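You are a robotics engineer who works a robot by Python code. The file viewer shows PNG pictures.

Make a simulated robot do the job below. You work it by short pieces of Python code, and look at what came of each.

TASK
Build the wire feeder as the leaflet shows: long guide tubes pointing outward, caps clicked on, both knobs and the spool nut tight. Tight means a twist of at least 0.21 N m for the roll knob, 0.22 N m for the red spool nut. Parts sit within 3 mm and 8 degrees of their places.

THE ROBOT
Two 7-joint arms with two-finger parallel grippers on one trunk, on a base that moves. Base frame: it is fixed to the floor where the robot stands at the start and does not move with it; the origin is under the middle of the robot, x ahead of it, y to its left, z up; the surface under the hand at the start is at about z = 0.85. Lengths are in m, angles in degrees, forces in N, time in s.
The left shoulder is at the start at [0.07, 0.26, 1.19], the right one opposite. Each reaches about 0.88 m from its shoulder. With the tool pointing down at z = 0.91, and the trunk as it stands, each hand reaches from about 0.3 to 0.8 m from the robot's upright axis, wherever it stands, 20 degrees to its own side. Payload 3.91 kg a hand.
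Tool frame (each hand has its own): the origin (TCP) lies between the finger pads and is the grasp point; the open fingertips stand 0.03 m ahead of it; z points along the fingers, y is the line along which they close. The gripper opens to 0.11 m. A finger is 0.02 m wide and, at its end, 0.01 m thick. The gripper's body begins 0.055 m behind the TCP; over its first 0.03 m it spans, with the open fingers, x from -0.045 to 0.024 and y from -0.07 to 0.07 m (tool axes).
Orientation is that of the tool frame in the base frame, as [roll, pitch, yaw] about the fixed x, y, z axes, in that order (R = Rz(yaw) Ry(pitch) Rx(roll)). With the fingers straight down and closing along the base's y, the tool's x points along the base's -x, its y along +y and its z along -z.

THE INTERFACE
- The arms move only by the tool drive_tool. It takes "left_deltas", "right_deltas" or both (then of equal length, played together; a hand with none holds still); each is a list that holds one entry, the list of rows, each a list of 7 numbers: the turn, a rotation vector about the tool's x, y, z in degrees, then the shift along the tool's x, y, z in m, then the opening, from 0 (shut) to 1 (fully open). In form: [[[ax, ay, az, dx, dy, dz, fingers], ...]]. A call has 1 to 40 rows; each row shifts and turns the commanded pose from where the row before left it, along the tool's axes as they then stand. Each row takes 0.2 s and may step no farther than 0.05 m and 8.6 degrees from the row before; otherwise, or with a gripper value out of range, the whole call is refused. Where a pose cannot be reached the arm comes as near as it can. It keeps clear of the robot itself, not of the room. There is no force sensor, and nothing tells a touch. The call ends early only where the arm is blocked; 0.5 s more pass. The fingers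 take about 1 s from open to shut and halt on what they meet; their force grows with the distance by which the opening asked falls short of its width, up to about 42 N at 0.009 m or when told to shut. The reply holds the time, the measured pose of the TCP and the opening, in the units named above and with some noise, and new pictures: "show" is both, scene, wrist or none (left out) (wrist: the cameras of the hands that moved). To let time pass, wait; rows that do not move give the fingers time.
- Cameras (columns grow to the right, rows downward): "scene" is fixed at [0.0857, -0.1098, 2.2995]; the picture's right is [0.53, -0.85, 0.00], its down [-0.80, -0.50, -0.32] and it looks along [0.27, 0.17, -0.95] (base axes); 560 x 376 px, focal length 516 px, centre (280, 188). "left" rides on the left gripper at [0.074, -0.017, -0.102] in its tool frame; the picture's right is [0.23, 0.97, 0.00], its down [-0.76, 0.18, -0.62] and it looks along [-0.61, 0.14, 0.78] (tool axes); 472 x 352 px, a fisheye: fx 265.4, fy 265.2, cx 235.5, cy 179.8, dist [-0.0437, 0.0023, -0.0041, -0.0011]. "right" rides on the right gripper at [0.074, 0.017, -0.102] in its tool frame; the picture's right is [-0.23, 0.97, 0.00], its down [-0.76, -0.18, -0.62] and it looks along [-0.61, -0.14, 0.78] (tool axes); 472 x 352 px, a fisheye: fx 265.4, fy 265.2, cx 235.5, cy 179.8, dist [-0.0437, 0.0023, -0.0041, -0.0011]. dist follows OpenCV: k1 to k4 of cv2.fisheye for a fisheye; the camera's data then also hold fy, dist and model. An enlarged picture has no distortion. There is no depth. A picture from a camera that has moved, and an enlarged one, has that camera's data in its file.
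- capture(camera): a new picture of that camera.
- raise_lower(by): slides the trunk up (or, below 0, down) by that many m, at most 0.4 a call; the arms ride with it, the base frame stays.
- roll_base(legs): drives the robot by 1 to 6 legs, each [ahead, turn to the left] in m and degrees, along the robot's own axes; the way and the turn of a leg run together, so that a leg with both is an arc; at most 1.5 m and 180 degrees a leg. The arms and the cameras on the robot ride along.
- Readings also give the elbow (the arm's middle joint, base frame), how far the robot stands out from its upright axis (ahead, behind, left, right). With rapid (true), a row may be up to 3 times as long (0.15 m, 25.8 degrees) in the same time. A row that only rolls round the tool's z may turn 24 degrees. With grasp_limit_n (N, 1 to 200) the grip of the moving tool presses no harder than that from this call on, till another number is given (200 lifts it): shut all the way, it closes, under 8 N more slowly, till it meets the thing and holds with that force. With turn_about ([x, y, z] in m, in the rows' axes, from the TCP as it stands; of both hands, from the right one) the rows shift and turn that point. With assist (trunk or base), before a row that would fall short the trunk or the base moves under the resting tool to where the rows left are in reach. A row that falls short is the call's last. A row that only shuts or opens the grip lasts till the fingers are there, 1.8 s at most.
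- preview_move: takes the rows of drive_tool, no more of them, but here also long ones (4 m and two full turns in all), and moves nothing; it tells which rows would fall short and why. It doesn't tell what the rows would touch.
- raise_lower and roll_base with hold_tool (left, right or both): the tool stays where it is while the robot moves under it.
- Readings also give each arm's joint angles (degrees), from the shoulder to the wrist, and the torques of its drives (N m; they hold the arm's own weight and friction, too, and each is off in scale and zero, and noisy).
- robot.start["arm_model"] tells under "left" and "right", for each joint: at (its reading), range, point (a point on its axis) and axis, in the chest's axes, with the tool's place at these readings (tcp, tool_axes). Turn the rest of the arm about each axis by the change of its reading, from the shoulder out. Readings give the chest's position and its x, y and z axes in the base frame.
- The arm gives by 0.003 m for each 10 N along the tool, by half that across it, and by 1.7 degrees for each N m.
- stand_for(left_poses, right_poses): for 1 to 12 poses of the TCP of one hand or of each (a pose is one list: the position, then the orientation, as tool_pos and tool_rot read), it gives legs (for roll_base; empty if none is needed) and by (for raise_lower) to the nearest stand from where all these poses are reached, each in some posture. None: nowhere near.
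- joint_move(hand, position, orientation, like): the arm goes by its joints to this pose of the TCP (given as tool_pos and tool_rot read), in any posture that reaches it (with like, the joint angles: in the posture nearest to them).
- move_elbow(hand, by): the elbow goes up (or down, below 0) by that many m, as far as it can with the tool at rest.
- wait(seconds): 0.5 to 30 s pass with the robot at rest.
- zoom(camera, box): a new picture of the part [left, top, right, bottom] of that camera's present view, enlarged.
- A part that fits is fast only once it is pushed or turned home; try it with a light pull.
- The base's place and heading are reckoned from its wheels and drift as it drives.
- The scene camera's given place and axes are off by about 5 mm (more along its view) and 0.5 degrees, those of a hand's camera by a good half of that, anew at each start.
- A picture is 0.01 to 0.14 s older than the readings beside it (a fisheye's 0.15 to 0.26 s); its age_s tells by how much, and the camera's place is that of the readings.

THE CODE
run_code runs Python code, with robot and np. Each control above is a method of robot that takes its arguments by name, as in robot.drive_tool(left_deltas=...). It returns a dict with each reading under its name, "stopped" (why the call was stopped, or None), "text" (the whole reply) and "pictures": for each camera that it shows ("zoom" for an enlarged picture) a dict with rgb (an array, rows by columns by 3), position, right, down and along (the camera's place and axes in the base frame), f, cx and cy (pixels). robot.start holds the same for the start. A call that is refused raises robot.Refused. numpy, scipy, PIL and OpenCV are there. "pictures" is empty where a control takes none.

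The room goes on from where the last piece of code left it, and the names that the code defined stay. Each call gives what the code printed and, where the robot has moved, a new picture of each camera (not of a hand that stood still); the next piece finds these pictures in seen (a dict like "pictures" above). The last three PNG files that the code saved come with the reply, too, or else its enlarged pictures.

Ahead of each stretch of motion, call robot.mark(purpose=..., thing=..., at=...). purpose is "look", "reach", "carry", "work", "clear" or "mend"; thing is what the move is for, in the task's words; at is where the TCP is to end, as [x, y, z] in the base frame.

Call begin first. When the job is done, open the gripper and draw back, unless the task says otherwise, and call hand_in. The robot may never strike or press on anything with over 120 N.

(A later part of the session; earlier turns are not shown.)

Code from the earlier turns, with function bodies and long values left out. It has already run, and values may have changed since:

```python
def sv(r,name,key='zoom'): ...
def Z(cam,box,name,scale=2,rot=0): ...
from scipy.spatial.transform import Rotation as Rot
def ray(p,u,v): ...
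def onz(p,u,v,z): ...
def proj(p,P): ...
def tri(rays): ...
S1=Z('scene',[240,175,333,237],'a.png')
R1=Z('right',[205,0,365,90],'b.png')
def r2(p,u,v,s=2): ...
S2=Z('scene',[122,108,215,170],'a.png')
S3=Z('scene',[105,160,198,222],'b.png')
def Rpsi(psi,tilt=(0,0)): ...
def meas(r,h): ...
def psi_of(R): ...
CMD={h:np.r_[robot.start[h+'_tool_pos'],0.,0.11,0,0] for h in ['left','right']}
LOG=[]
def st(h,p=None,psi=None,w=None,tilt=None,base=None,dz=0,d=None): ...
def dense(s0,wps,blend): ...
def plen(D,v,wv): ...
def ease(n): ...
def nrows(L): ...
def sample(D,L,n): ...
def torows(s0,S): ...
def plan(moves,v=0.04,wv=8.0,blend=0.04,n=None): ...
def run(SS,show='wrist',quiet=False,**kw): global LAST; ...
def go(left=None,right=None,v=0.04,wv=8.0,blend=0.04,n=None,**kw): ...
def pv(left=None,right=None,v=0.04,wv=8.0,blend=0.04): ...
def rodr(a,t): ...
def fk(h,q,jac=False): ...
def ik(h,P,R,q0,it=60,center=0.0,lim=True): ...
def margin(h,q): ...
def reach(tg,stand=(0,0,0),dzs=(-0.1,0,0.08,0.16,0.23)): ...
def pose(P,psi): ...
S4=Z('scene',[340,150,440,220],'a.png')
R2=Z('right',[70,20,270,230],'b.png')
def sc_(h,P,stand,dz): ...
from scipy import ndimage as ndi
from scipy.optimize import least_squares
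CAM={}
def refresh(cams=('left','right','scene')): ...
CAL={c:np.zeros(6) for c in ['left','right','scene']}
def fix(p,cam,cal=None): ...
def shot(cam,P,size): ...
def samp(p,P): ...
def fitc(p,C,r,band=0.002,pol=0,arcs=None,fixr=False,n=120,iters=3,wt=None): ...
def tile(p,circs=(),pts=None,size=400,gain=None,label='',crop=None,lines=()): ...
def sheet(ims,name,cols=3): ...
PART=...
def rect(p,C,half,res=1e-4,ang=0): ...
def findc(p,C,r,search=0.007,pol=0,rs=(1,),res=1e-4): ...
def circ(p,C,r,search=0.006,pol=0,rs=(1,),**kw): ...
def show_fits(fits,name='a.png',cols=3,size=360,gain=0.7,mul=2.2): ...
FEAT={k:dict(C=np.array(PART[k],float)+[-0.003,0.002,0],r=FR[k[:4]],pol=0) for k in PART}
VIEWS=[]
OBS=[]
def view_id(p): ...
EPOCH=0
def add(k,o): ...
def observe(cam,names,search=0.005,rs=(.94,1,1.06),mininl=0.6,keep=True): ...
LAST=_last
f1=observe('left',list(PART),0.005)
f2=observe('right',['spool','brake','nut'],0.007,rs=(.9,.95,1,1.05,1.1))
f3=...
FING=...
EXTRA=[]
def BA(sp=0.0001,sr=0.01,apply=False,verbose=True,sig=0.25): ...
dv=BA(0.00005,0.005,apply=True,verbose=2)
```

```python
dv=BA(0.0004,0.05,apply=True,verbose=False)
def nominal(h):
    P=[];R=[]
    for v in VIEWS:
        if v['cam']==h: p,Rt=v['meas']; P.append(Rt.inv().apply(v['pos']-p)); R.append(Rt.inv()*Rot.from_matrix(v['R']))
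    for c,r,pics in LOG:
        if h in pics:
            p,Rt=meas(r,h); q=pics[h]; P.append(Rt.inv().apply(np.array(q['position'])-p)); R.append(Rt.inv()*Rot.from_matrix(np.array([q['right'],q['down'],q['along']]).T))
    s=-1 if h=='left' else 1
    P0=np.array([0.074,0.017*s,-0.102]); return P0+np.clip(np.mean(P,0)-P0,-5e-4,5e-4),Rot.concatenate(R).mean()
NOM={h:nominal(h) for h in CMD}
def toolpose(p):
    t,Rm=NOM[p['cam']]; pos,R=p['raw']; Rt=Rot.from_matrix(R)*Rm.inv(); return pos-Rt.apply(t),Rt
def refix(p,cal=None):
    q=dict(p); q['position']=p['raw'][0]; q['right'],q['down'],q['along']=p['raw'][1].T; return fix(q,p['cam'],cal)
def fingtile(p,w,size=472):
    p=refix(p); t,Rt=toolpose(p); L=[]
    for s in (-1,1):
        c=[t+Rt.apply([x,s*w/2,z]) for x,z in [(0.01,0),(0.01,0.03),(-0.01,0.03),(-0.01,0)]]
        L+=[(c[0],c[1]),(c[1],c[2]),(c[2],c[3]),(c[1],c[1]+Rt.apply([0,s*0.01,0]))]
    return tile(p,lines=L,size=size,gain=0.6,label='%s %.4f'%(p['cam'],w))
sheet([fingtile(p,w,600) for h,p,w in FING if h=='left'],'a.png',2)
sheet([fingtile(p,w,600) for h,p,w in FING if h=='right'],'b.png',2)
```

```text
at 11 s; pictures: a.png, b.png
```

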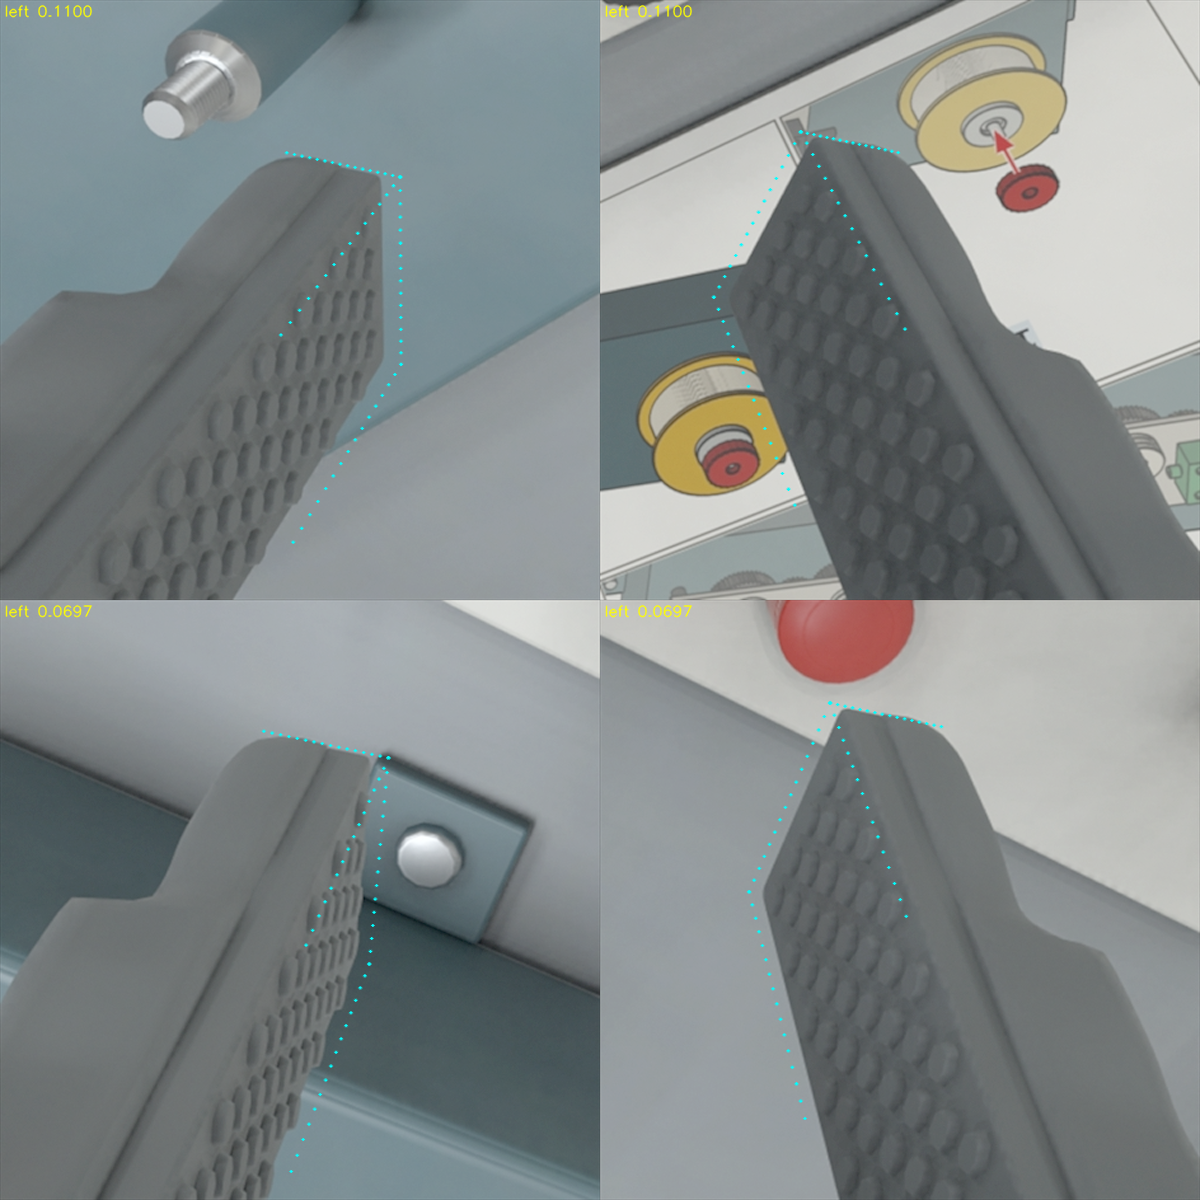

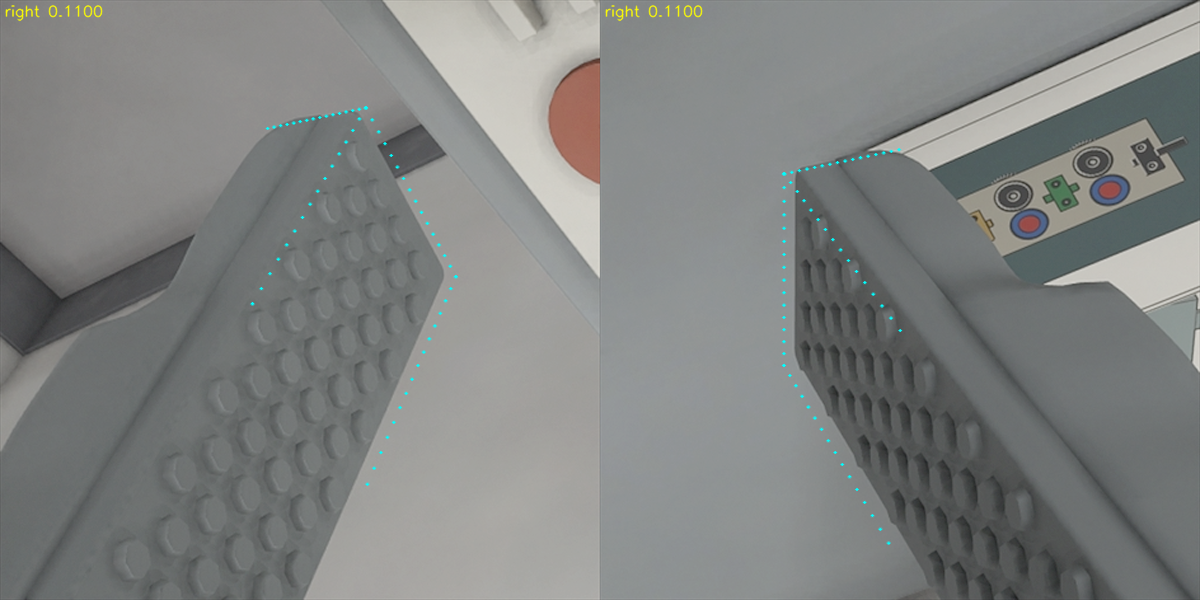

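```python
def fitline(p,A,B,nrm,band=0.002,n=40,pol=0):
    # edge near the 3D segment A-B, searched along nrm; gives the two corrected ends
    A=np.array(A);B=np.array(B);nrm=np.array(nrm,float); s=np.linspace(0,1,n); a=b=0.
    for it,bd in enumerate([band,band/3,0.0003]):
        t=np.arange(-bd-3e-4,bd+3e-4,2.5e-5); off=a+(b-a)*s
        I=samp(p,(A+(B-A)*s[:,None])[:,None,:]+(off[:,None]+t)[...,None]*nrm); ok=~np.isnan(I).any((1,2)); I=np.nan_to_num(I)
        G=ndi.gaussian_filter1d(ndi.gaussian_filter1d(I,1.5,axis=0,mode='nearest'),4,axis=1,order=1)
        g=(np.linalg.norm(G,axis=2) if pol==0 else pol*G.mean(2))[:,12:-12]; e=off+t[12:-12][g.argmax(1)]
        m=np.median(e[ok]-off[ok]); o=least_squares(lambda x:(x[0]+(x[1]-x[0])*s[ok]-e[ok]*1e3),[(a+m)*1e3,(b+m)*1e3],loss='cauchy',f_scale=0.08); a,b=o.x*1e-3
    return A+a*nrm,B+b*nrm,float((np.abs(o.fun)<0.1).sum()/n)
FOBS=[]
def fingfit(p,w,s):
    p=refix(p); t,Rt=toolpose(p); T=lambda x,y,z:t+Rt.apply([x,s*y,z]); out=[]
    for kind,A,B,nr,bd in [('a',T(0.008,w/2+.001,0.03),T(-0.007,w/2+.001,0.03),Rt.apply([0,s,0]),0.001),('b',T(0.01,w/2+.002,0.03),T(0.01,w/2+.0075,0.03),Rt.apply([1,0,0]),0.0009)]:
        A,B,q=fitline(p,A,B,nr,bd); out.append((A,B)); Rc=np.array([p['right'],p['down'],p['along']])
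        print(p['cam'],s,kind,round(q,2),np.round(Rt.inv().apply(A-t)*1e3,2),np.round(Rt.inv().apply(B-t)*1e3,2))
        if q>0.7: FOBS.extend(dict(h=p['cam'],s=s,w=w,kind=kind,d=Rc@(X-p['position'])) for X in (A,B))
    return tile(p,lines=out,size=400,gain=0.6)
sheet([fingfit(p,w-(0.0001 if w==0.11 else 0),s) for (h,p,w),s in zip(FING,[-1,1,-1,1,-1,1])],'a.png')
```

```text
left -1 a 1.0 [  8.   -56.68  30.  ] [ -7.   -56.65  30.  ]
left -1 b 0.9 [  9.63 -56.95  30.  ] [ 10.08 -62.45  30.  ]
left 1 a 1.0 [ 8.   56.33 30.  ] [-7.   56.38 30.  ]
left 1 b 0.93 [ 9.8  56.95 30.  ] [10.23 62.45 30.  ]
right -1 a 0.97 [  8.   -55.83  30.  ] [ -7.  -55.8  30. ]
right -1 b 1.0 [ 10.   -56.95  30.  ] [ 10.42 -62.45  30.  ]
right 1 a 1.0 [ 8.   55.96 30.  ] [-7.   56.01 30.  ]
right 1 b 0.85 [10.16 56.95 30.  ] [10.72 62.45 30.  ]
left -1 a 0.42 [  8.  -36.4  30. ] [ -7.   -36.04  30.  ]
left -1 b 0.88 [  9.68 -36.85  30.  ] [ 10.12 -42.35  30.  ]
left 1 a 1.0 [ 8.   35.93 30.  ] [-7.   35.96 30.  ]
left 1 b 0.93 [ 9.78 36.85 30.  ] [10.23 42.35 30.  ]
at 11 s; pictures: a.png
```

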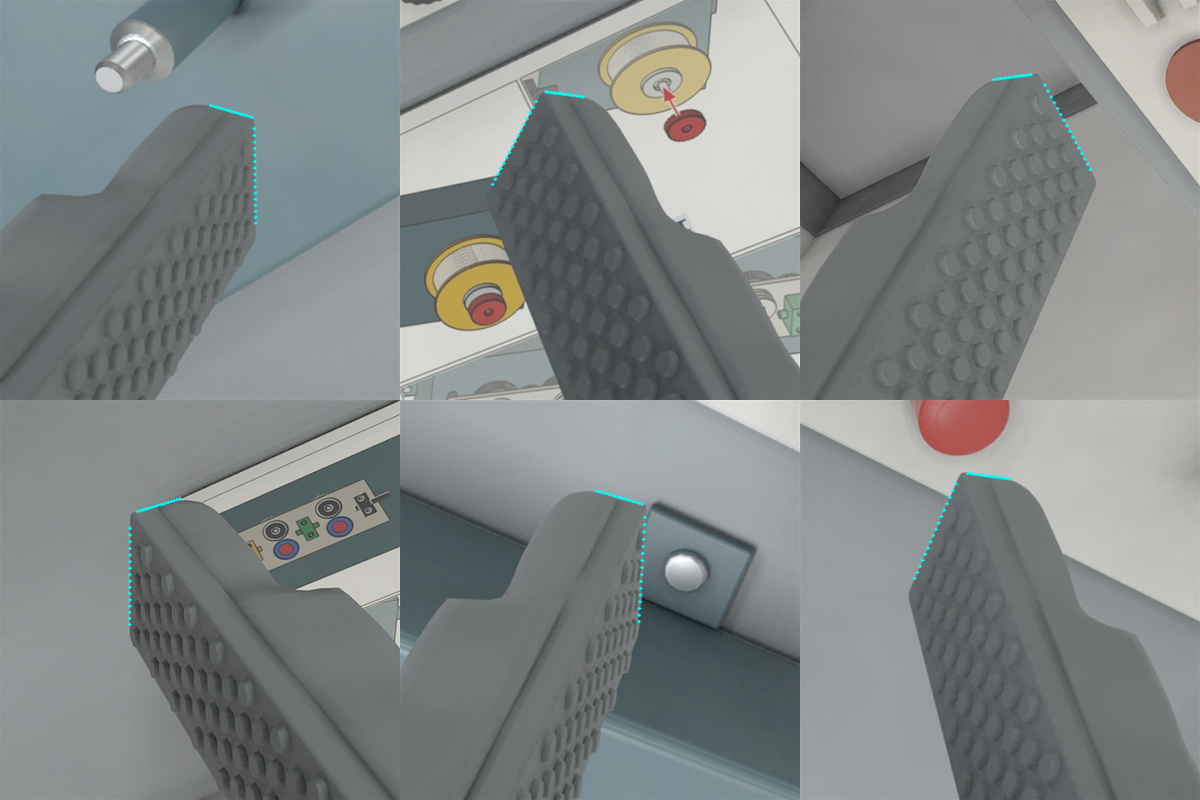

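```python
def fres(cal,show=False):
    A=[];B=[];Bo=[]
    for o in FOBS:
        t,Rm=NOM[o['h']]; k=cal[o['h']]; pos=t+Rm.apply(k[3:]); d=(Rm*Rot.from_rotvec(k[:3])).apply(o['d']); X=pos+d*(0.03-pos[2])/d[2]
        if o['kind']=='a': A.append((o['s']*X[1]-o['w']/2)*1e3)
        else: B.append(X[0]*1e3); Bo.append((o['s']*X[1]-o['w']/2)*1e3)
    A=np.array(A); B=np.array(B)-0.082*(np.array(Bo)-2)
    if show: print('a',np.round(A,2),'b',np.round(B,2))
    return np.r_[(A-A.mean())/0.1,(B-B.mean())/0.15,(B.mean()-9.8)/0.4]
EXTRA[:]=[fres]
dv=BA(0.0004,0.05,apply=True,verbose=2); fres(CAL,True); print(np.round(np.c_[np.degrees(dv[:,:3]),dv[:,3:]*1e3],2))
def depth_of(p,C,r,zr=(0.002,0.03),arc=(-60,60),step=1e-4,ret=False):
    # edge strength of a coaxial circle of radius r at depths below C; arc is measured from the direction to the camera
    o=np.array(p['position'])-C; a=np.arctan2(o[1],o[0])+np.radians(np.linspace(*arc,50)); d=np.c_[np.cos(a),np.sin(a),0*a]
    zs=np.arange(*zr,step); I=samp(p,(C+r*d)[None]-zs[:,None,None]*[0,0,1.]); g=np.nanmean(np.linalg.norm(ndi.gaussian_filter1d(I,1.5,axis=0,order=1),axis=2),1)
    from scipy.signal import find_peaks
    k,_=find_peaks(g); k=k[np.argsort(-g[k])][:4]; return [(round(zs[i]*1e3,2),round(float(g[i]),1)) for i in k]
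for k in ['pinion','gearA','steelB','capA','knobA']:
    p=refix(f1[k]['p']); o=circ(p,FEAT[k]['C'],FEAT[k]['r'],0.002); p=shot('left',o['C'],0.032)
    if k in('pinion','gearA'): print(k,o['C'],'bore depth',depth_of(p,o['C'],o['r'],arc=(150,210)))
    if k=='capA': print(k,o['C'],depth_of(p,o['C'],o['r']))
    if k=='steelB':
        oo=fitc(p,o['C'],0.0168,0.001,arcs=[(100,260)]); print(k,oo['C'],oo['r'],depth_of(p,o['C'],0.017))
    f1[k]['big']=p
sheet([tile(f1[k]['big'],size=400,gain=0.6,crop=(FEAT[k]['C']-[0,0,0.005],0.03 if k=='gearA' else 0.022)) for k in ['pinion','gearA','steelB','capA','knobA']],'a.png')
```

```text
cost 16.3 n 31 rms mm 0.026
left rot deg [ 0.234 -0.029 -0.009] +- [0.088 0.1   0.05 ] mm [ 2.47 -1.44  0.92] +- [0.3  0.41 0.6 ]
right rot deg [ 0.061 -0.088 -0.207] +- [0.122 0.136 0.069] mm [0.8  0.15 1.2 ] +- [0.44 0.48 0.58]
scene rot deg [-0.043 -0.242 -0.38 ] +- [0.109 0.134 0.078] mm [-1.71 -2.65 -2.64] +- [3.18 2.47 2.27]
big: []
D1      [388.11 114.46 943.31] +- [0.44 0.49 0.85] r [2.97 3.06 3.   2.96]
D2      [405.25  44.42 943.41] +- [0.46 0.5  1.35] r [2.98 3.01 2.95]
blueA   [293.78 561.61 867.37] +- [ 2.65  8.39 17.98] r [5.97]
blueB   [222.56 523.89 867.04] +- [ 1.81  8.03 18.24] r [5.97]
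brake   [ 651.37 -168.05  865.76] +- [2.97 1.16 6.6 ] r [7.99 8.  ]
capA    [423.08 441.67 869.59] +- [0.46 0.43 0.87] r [8.98 8.96 8.97]
capB    [284.03 404.2  869.71] +- [0.45 0.44 0.93] r [8.98 9.01]
gearA   [456.15 546.79 867.71] +- [0.53 0.54 0.88] r [5.25 5.27 5.26]
gearB   [294.69 473.42 868.08] +- [0.45 0.41 0.83] r [5.24 5.3 ]
knobA   [483.04 473.11 883.01] +- [0.48 0.46 0.8 ] r [4.31 4.31 4.36]
knobB   [245.22 449.64 876.84] +- [ 2.12  7.25 18.53] r [4.43]
nut     [ 726.37 -128.95  866.04] +- [11.83  1.23 16.13] r [4.46]
pinion  [353.78 431.93 867.93] +- [0.42 0.4  0.77] r [4.24 4.16 4.25 4.21]
post    [363.38 287.23 971.19] +- [0.38 0.38 0.74] r [2.98 2.95]
spool   [ 475.71 -137.92  902.01] +- [0.83 0.64 2.13] r [8.17 8.23]
steelA  [368.8  573.56 872.04] +- [0.47 0.56 0.95] r [5.96 5.9  5.92]
steelB  [393.98 477.76 871.87] +- [0.43 0.43 0.77] r [5.95 5.86 5.97 5.94]
a [0.89 0.88 0.89 0.93 0.88 0.87 0.87 0.88 0.86 0.86] b [ 9.94  9.94 10.01  9.99  9.95  9.93  9.96 10.06  9.96  9.95  9.99  9.98]
[[-0.02 -0.04 -0.01  0.26 -0.19  0.1 ]
 [-0.01  0.01  0.   -0.12 -0.1  -0.01]
 [-0.01  0.03  0.03 -0.22 -0.15  0.2 ]
 [ 0.01 -0.01  0.02  0.11  0.22 -0.15]
 [ 0.02 -0.   -0.    0.17  0.29 -0.14]
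 [-0.01  0.02 -0.   -0.21 -0.09  0.  ]
 [ 0.    0.    0.    0.01  0.02  0.01]]
pinion [0.3536 0.4315 0.8679] bore depth [(np.float64(26.6), 3.7), (np.float64(26.2), 3.7), (np.float64(9.6), 2.0), (np.float64(15.0), 0.9)]
gearA [0.4561 0.5465 0.8677] bore depth [(np.float64(9.9), 11.8), (np.float64(14.6), 2.9), (np.float64(8.9), 1.4), (np.float64(5.0), 0.4)]
steelB [0.3939 0.4776 0.8719] 0.015939169113769178 [(np.float64(2.6), 7.5), (np.float64(6.5), 6.8), (np.float64(7.6), 6.1), (np.float64(9.0), 2.2)]
capA [0.423  0.4413 0.8696] [(np.float64(11.4), 6.4), (np.float64(2.5), 6.2), (np.float64(10.4), 1.6), (np.float64(14.1), 1.3)]
at 11 s; pictures: a.png
```

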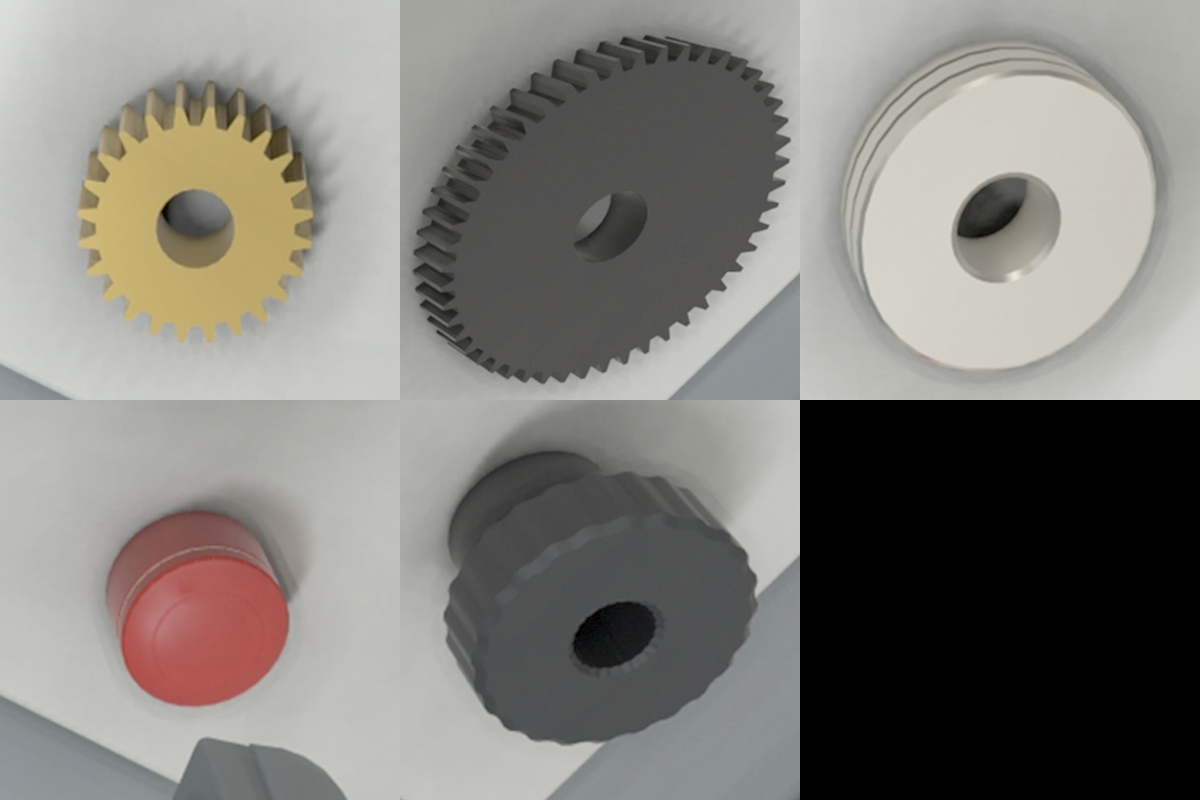

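```python
ZM=0.858
C=FEAT['pinion']['C']
robot.mark(purpose='reach',thing='brass pinion',at=[C[0],C[1],ZM+0.032])
r=go(left=[st('left',[C[0],C[1],0.925],-76.2,0.042),st('left',[C[0],C[1],ZM+0.032],-76.2,0.042)],v=0.025,blend=0.015)
refresh(['left'])
f1=observe('left',['pinion','steelB','capA','capB','gearB','knobA'],0.003); show_fits(f1,'a.png',cols=5,size=240)
dv=BA(0.0004,0.05,apply=True,verbose=2); print(np.round(np.c_[np.degrees(dv[:,:3]),dv[:,3:]*1e3],2))
def intool(o):
    t,Rt=toolpose(o['p']); return Rt.inv().apply(o['C']-t)
o=circ(refix(f1['pinion']['p']),FEAT['pinion']['C'],FEAT['pinion']['r'],0.002); print('in tool',intool(o)*1e3,o['r'],toolpose(o['p'])[0])
```

```text
left n 6 pos [0.3556 0.4323 0.8901] err mm [1.8 0.4 0.1] rot err [ 0.3  0.2 -0.1] psi -76.2 w 0.0417 
   q [86.3, 66.2, -122.8, 118.0, -58.0, -17.2, 61.1] tq [19.62, -0.61, 5.84, 1.08, -0.05, 0.01, -0.03]
pinion [0.3553 0.4333 0.8679] r 4.20 inl 1.00
steelB [0.3951 0.4786 0.8719] r 5.91 inl 0.98
capA [0.4241 0.4428 0.8696] r 8.89 inl 0.75
capB [0.2863 0.406  0.8697] r 8.87 inl 0.74
gearB [0.2969 0.4744 0.8681] r 5.18 inl 0.99
knobA [0.4836 0.4739 0.883 ] r 4.23 inl 0.86
cost 35.5 n 43 rms mm 0.026
left rot deg [ 0.118 -0.063  0.004] +- [0.079 0.089 0.047] mm [ 2.5  -1.66  1.2 ] +- [0.26 0.4  0.57]
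right rot deg [-0.027 -0.123 -0.211] +- [0.12  0.129 0.066] mm [0.94 0.   1.49] +- [0.42 0.47 0.56]
scene rot deg [ 0.044 -0.162 -0.381] +- [0.106 0.13  0.078] mm [-3.02 -0.72 -3.32] +- [3.12 2.4  2.11]
big: []
D1      [388.75 114.11 942.71] +- [0.38 0.46 0.72] r [2.97 3.06 3.   2.97]
D2      [405.88  44.03 942.79] +- [0.4  0.47 1.28] r [2.98 3.01 2.96]
blueA   [294.54 561.22 867.3 ] +- [ 2.67  8.38 17.97] r [5.97]
blueB   [223.29 523.48 866.93] +- [ 1.82  8.03 18.24] r [5.98]
brake   [ 653.26 -168.9   863.18] +- [2.89 1.09 6.4 ] r [8.04 8.03]
capA    [424.11 441.61 868.78] +- [0.36 0.38 0.7 ] r [9.   8.97 9.   8.93]
capB    [284.82 404.19 868.55] +- [0.35 0.38 0.71] r [9.01 9.02 8.99]
gearA   [457.21 546.8  866.99] +- [0.44 0.45 0.78] r [5.26 5.29 5.26]
gearB   [295.57 473.52 866.66] +- [0.35 0.36 0.68] r [5.27 5.3  5.24]
knobA   [484.05 473.06 882.4 ] +- [0.39 0.4  0.69] r [4.31 4.32 4.36 4.25]
knobB   [245.9  449.24 876.76] +- [ 2.14  7.24 18.53] r [4.43]
nut     [ 726.68 -129.38  866.3 ] +- [11.84  1.23 16.12] r [4.46]
pinion  [354.73 431.89 866.82] +- [0.32 0.35 0.65] r [4.25 4.17 4.27 4.21 4.24]
post    [364.04 287.07 970.43] +- [0.32 0.37 0.68] r [2.98 2.95]
spool   [ 476.19 -138.2   902.41] +- [0.77 0.64 2.02] r [8.16 8.22]
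steelA  [369.83 573.77 870.86] +- [0.38 0.48 0.86] r [5.97 5.91 5.92]
steelB  [395.   477.77 870.91] +- [0.34 0.37 0.66] r [5.97 5.86 5.99 5.95 5.93]
[[-0.   -0.05 -0.    0.46 -0.04 -0.18]
 [-0.02  0.02 -0.   -0.16 -0.19 -0.02]
 [-0.03  0.03  0.02 -0.17 -0.23  0.27]
 [-0.   -0.02  0.01  0.18  0.03 -0.16]
 [ 0.05 -0.04 -0.03  0.66  0.65 -0.59]
 [ 0.    0.    0.01 -0.06  0.02  0.04]
 [ 0.   -0.    0.   -0.01  0.02  0.01]
 [-0.02  0.05  0.   -0.91 -0.26  0.65]]
in tool [ 1.5259 -0.1701 23.2081] 0.004237244047486279 [0.3562 0.4311 0.89  ]
at 12 s; pictures: scene, left, a.png
```

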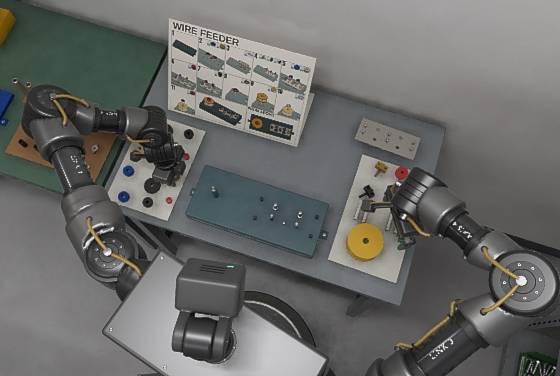

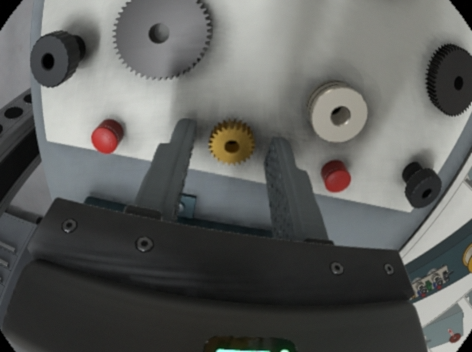

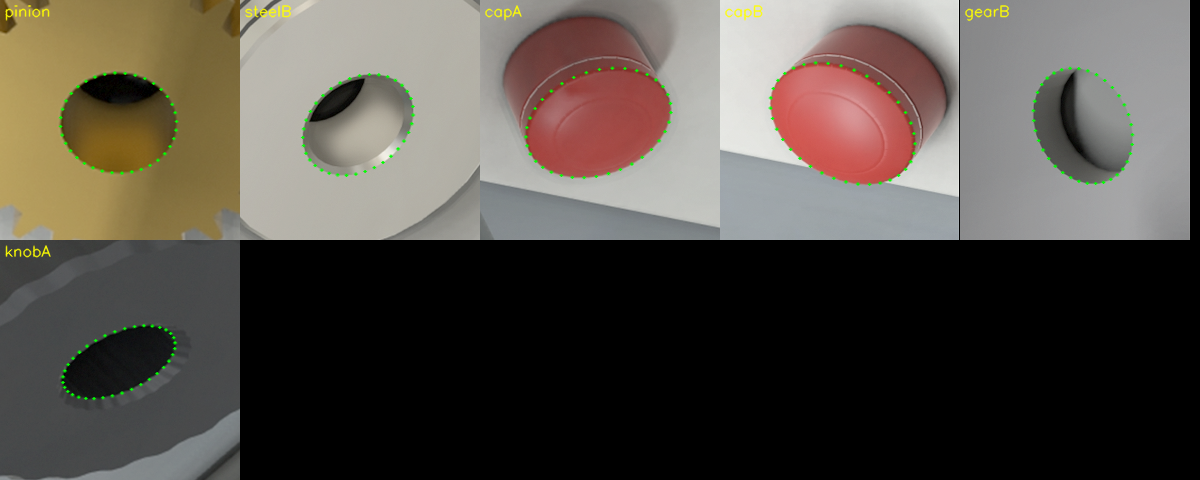

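```python
POSE={}
def pkey(p,cam): return (cam,)+tuple(np.round(np.r_[p['position'],p['along']],5))
def fix(p,cam,cal=None):
    k=CAL[cam] if cal is None else cal
    if 'raw0' in p: pos0,R0_=p['raw0']; key=p['key']
    else: pos0=np.array(p['position']); R0_=Rot.from_matrix(np.array([p['right'],p['down'],p['along']]).T).as_matrix(); key=pkey(p,cam)
    pos,R=POSE.get(key,(pos0,R0_)); q=dict(p); q.update(raw0=(pos0,R0_),raw=(pos,R),key=key,cam=cam)
    q['position']=pos+R@k[3:]; q['right'],q['down'],q['along']=(R@Rot.from_rotvec(k[:3]).as_matrix()).T; return q
def refix(p,cal=None):
    if 'raw0' not in p:
        q=dict(p); q['position']=p['raw'][0]; q['right'],q['down'],q['along']=p['raw'][1].T; p=q
    return fix(p,p['cam'],cal)
def view_id(p):
    pos,R=p.get('raw0',p['raw'])
    for i,v in enumerate(VIEWS):
        if v['cam']==p['cam'] and np.allclose(v['pos'],pos,atol=1e-7) and np.allclose(v['R'],R,atol=1e-7): return i
    h=p['cam']
    VIEWS.append(dict(cam=h,pos=pos,R=R,cmd=CMD[h].copy() if h in CMD else None,meas=meas(LAST,h) if h in CMD else None,q=LAST.get(h+'_joint angles'),epoch=EPOCH)); return len(VIEWS)-1
def resect(fits,sp=0.0006,sr=0.06,mininl=0.6,quiet=False):
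    fits={k:o for k,o in fits.items() if o['inl']>=mininl}
    p=next(iter(fits.values()))['p']; cam=p['cam']; pos0,R0_=p['raw0']; k=CAL[cam]
    D=np.array([np.array([o['p']['right'],o['p']['down'],o['p']['along']])@(o['C']-o['p']['position']) for o in fits.values()]); D/=np.linalg.norm(D,axis=1)[:,None]
    X=np.array([FEAT[n]['C'] for n in fits]); w=np.array([0.4 if n.startswith('cap') else 1 for n in fits])
    def f(x,raw=False):
        R=Rot.from_rotvec(x[:3]*1e-3).as_matrix()@R0_; pos=pos0+x[3:]*1e-3+R@k[3:]; d=D@(R@Rot.from_rotvec(k[:3]).as_matrix()).T
        e=np.cross(X-pos,d)*1e3
        if raw: return np.linalg.norm(e,axis=1)
        return np.r_[(e*w[:,None]).ravel()/0.05,x[:3]/(np.radians(sr)*1e3),x[3:]/(sp*1e3)]
    o=least_squares(f,np.zeros(6)); x=o.x
    POSE[p['key']]=(pos0+x[3:]*1e-3,Rot.from_rotvec(x[:3]*1e-3).as_matrix()@R0_)
    t,Rt=toolpose(refix(p))
    if not quiet:
        print('resect',dict(zip(fits,np.round(f(x,True),2).tolist())),'d',np.round(np.degrees(x[:3]*1e-3),2),np.round(x[3:],2))
        print('   tool',np.round(t*1e3,2),'- cmd',np.round((t-CMD[cam][:3])*1e3,2),'rot',np.round(np.degrees((Rpsi(CMD[cam][3],CMD[cam][5:7]).inv()*Rt).as_rotvec()),2))
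    return t,Rt
def grip(h,w,limit=None,n=1,**kw):
    S=np.array([st(h,w=w)]*n)
    if limit: kw['grasp_limit_n']=limit
    return run({h:S},**kw)
def now(h): return toolpose(fix(CAM[h],h))
robot.mark(purpose='reach',thing='brass pinion',at=list(CMD['left'][:3]))
r=grip('left',0.0,20)
refresh(['left'])
f1=observe('left',['steelB','gearB','knobA','capB'],0.003); t,Rt=resect(f1)
f2=observe('left',['pinion'],0.003,keep=False); show_fits({**f1,**f2},'a.png',cols=5,size=240); HELD=intool(f2['pinion']); print('held',HELD*1e3)
Z('left',[190,105,280,185],'b.png')
```

```text
left n 1 pos [0.3553 0.4323 0.8905] err mm [1.5 0.4 0.5] rot err [-0.2  0.2 -0.1] psi -76.2 w 0.0224 
   q [86.2, 66.4, -122.7, 118.4, -58.0, -17.9, 61.2] tq [18.52, -0.69, 5.66, 1.22, -0.04, 0.0, 0.03]
resect {'steelB': 0.06, 'gearB': 0.0, 'knobA': 0.06, 'capB': 0.24} d [-0.04  0.18  0.07] [ 0.3   0.1  -0.07]
   tool [355.04 431.43 889.79] - cmd [ 1.26 -0.5  -0.21] rot [ 0.01  0.18 -0.12]
steelB [0.3952 0.4776 0.8709] r 6.00 inl 0.98
gearB [0.2956 0.4735 0.8667] r 5.25 inl 0.99
knobA [0.485  0.4727 0.8824] r 4.32 inl 0.84
capB [0.2849 0.4046 0.8685] r 8.96 inl 0.75
pinion [0.3549 0.4321 0.8668] r 4.26 inl 1.00
held [ 0.6121  0.0224 22.9702]
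at 14 s; pictures: scene, left, a.png, b.png
```

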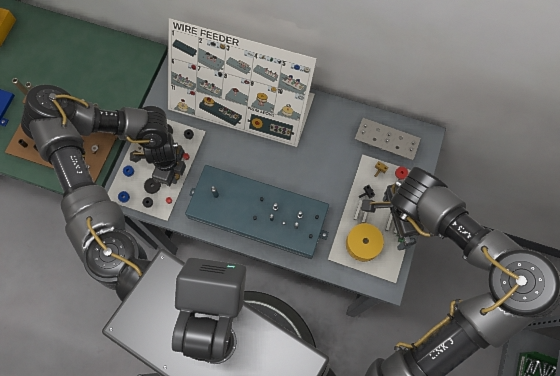

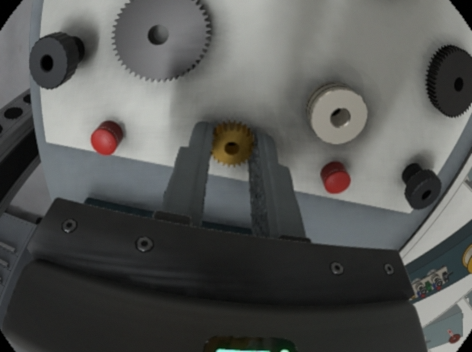

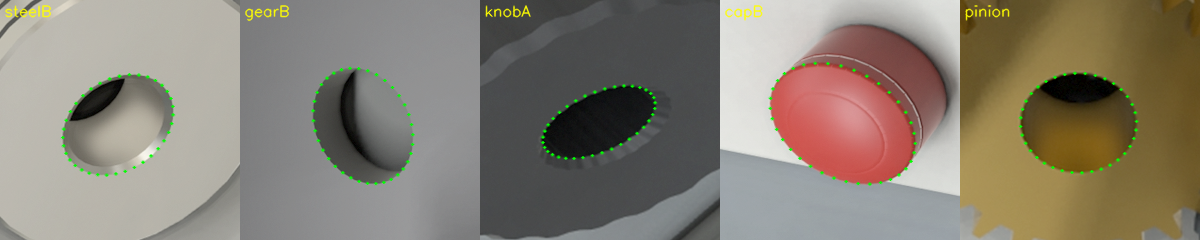

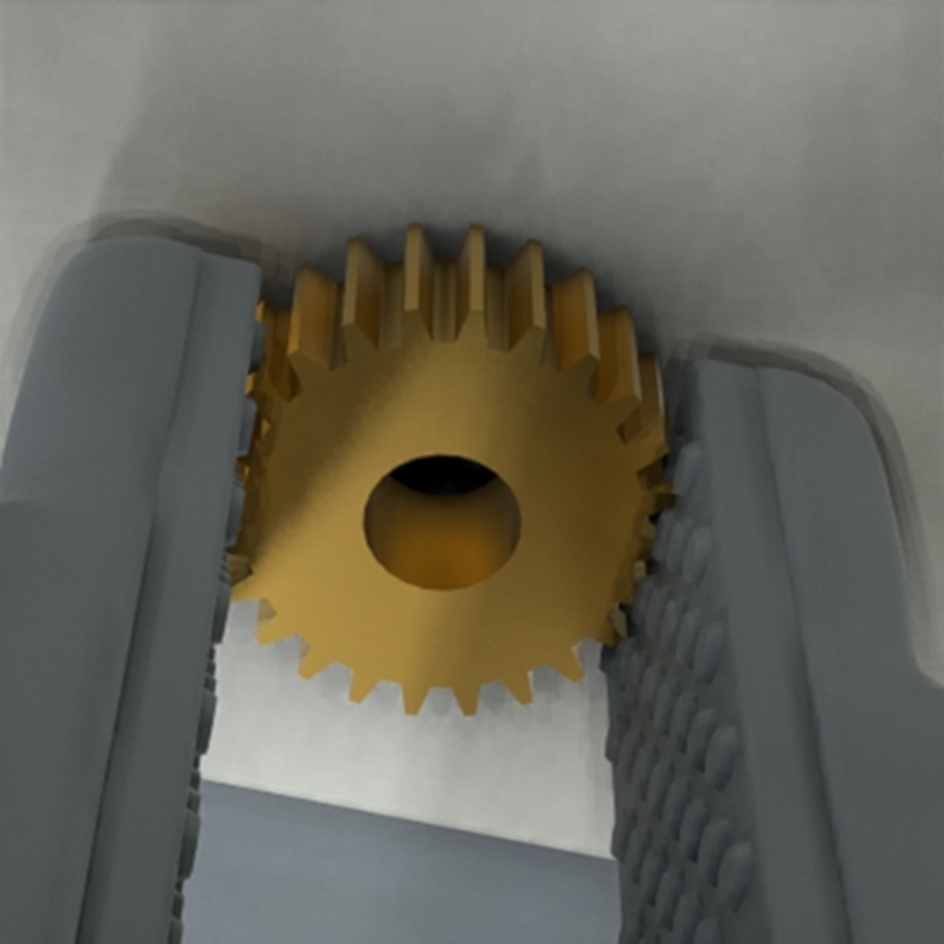

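```python
Pn=(FEAT['D1']['C']+FEAT['D2']['C'])/2
robot.mark(purpose='carry',thing='brass pinion',at=[Pn[0],Pn[1],0.932])
r=go(left=[st('left',[0.354,0.432,1.04]),st('left',[Pn[0],Pn[1],1.04]),st('left',[Pn[0],Pn[1],0.99])],blend=0.05)
refresh(['left'])
f1=observe('left',['D1','D2'],0.003); show_fits(f1,'a.png',cols=5,size=240)
B1=fix(Z('left',[150,30,320,200],'b.png'),'left')
```

```text
left n 15 pos [0.3991 0.0787 0.9888] err mm [ 1.8 -0.4 -1.2] rot err [-0.2  0.1 -0.1] psi -76.2 w 0.0224 
   q [97.4, 8.7, -111.9, 119.6, -68.5, -3.7, 122.7] tq [30.37, -1.41, 6.88, -0.44, -0.09, 0.01, 0.03]
D1 [0.3889 0.1124 0.9427] r 2.98 inl 1.00
D2 [0.406  0.0424 0.9428] r 2.97 inl 0.98
at 18 s; pictures: scene, left, a.png, b.png
```

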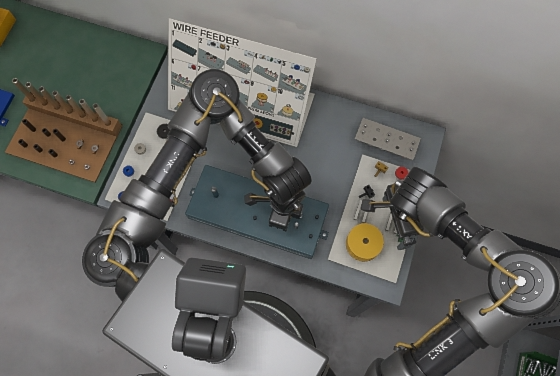

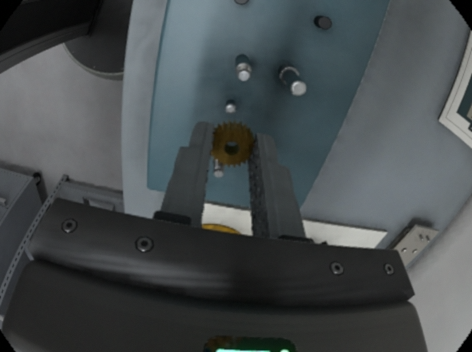

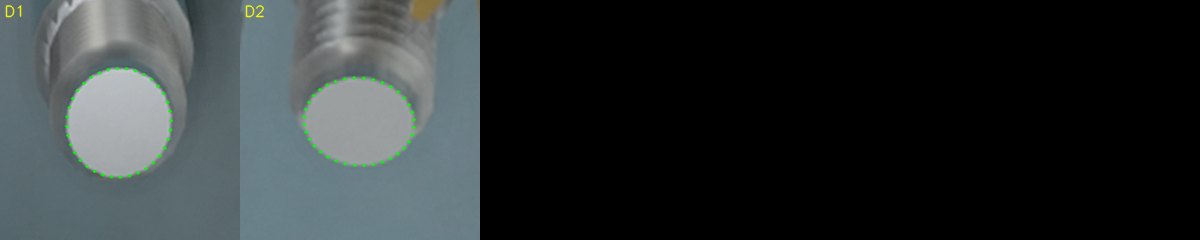

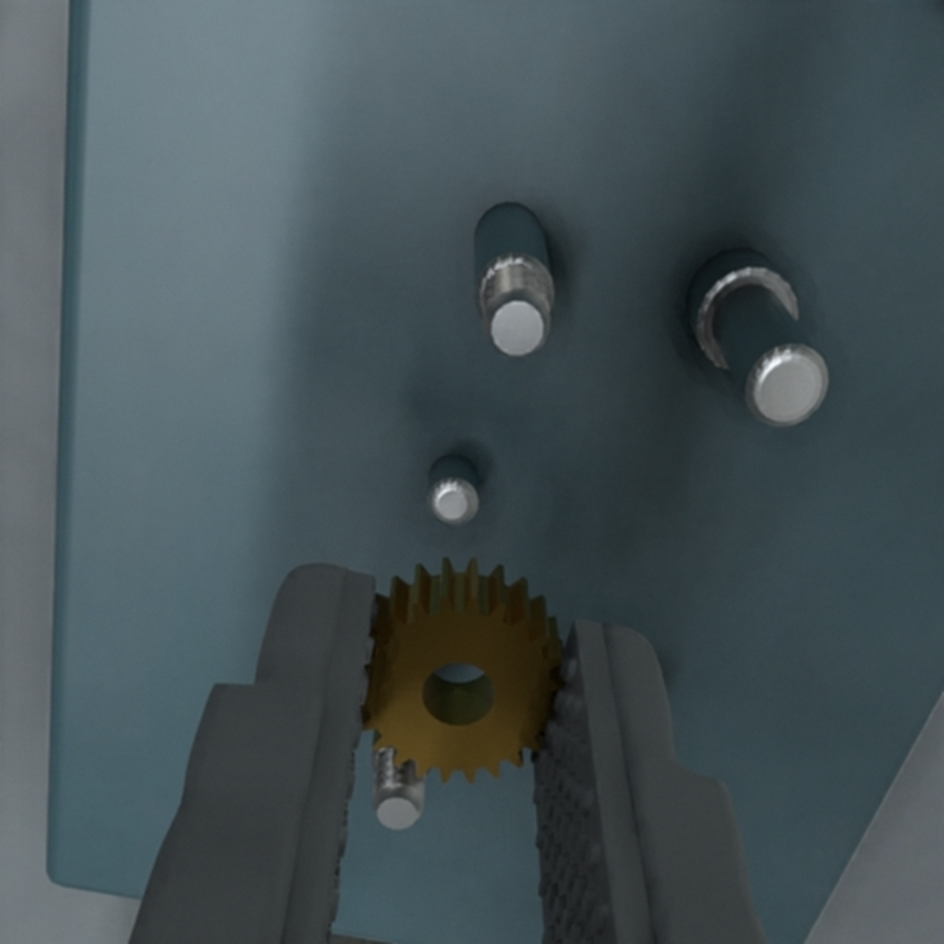

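```python
for k,C in [('A',[0.4222,0.1696,0.911]),('B',[0.367,0.156,0.911]),('C',[0.4617,0.0103,0.911]),('D',[0.4046,-0.003,0.911])]: FEAT[k]=dict(C=np.array(C),r=0.0045,pol=0)
f2=observe('left',['A','B'],0.004,rs=(.9,.95,1,1.05,1.1),keep=False)
for k,C,r in [('P',[Pn[0],Pn[1]-0.0015,0.909],0.004),('I1',[0.4218,0.1205,0.9385],0.005)]:
    p=shot('left',C,0.008); s,C2,r2_=findc(p,np.array(C),r,0.002,-1); f2[k]=fitc(p,C2,r,0.0005,pol=-1,arcs=[(85,275)])
for k in 'ABCD':
    o=circ(fix(R1,'right'),FEAT[k]['C'],0.0045,0.003,0,rs=(.9,.95,1,1.05,1.1)); f2['r'+k]=o
    o=circ(fix(S1,'scene'),FEAT[k]['C'],0.0045,0.003,0,rs=(.9,.95,1,1.05,1.1)) if k!='D' else None
    if o: f2['s'+k]=o
show_fits(f2,'a.png',cols=4,size=300,gain=0.5)
```

```text
A [0.4228 0.1682 0.911 ] r 4.32 inl 0.87
P [0.3974 0.0778 0.909 ] r 3.99 inl 0.55
I1 [0.4221 0.1205 0.9385] r 4.98 inl 1.00
rA [0.4223 0.1698 0.911 ] r 4.43 inl 0.68
sA [0.4223 0.1694 0.911 ] r 4.30 inl 0.72
rB [0.3656 0.1561 0.911 ] r 4.45 inl 0.92
sB [0.3661 0.1557 0.911 ] r 4.34 inl 0.73
rC [0.4612 0.0101 0.911 ] r 4.34 inl 0.79
sC [0.4613 0.0104 0.911 ] r 4.29 inl 0.70
rD [ 0.4048 -0.0037  0.911 ] r 4.30 inl 0.96
at 18 s; pictures: a.png
```

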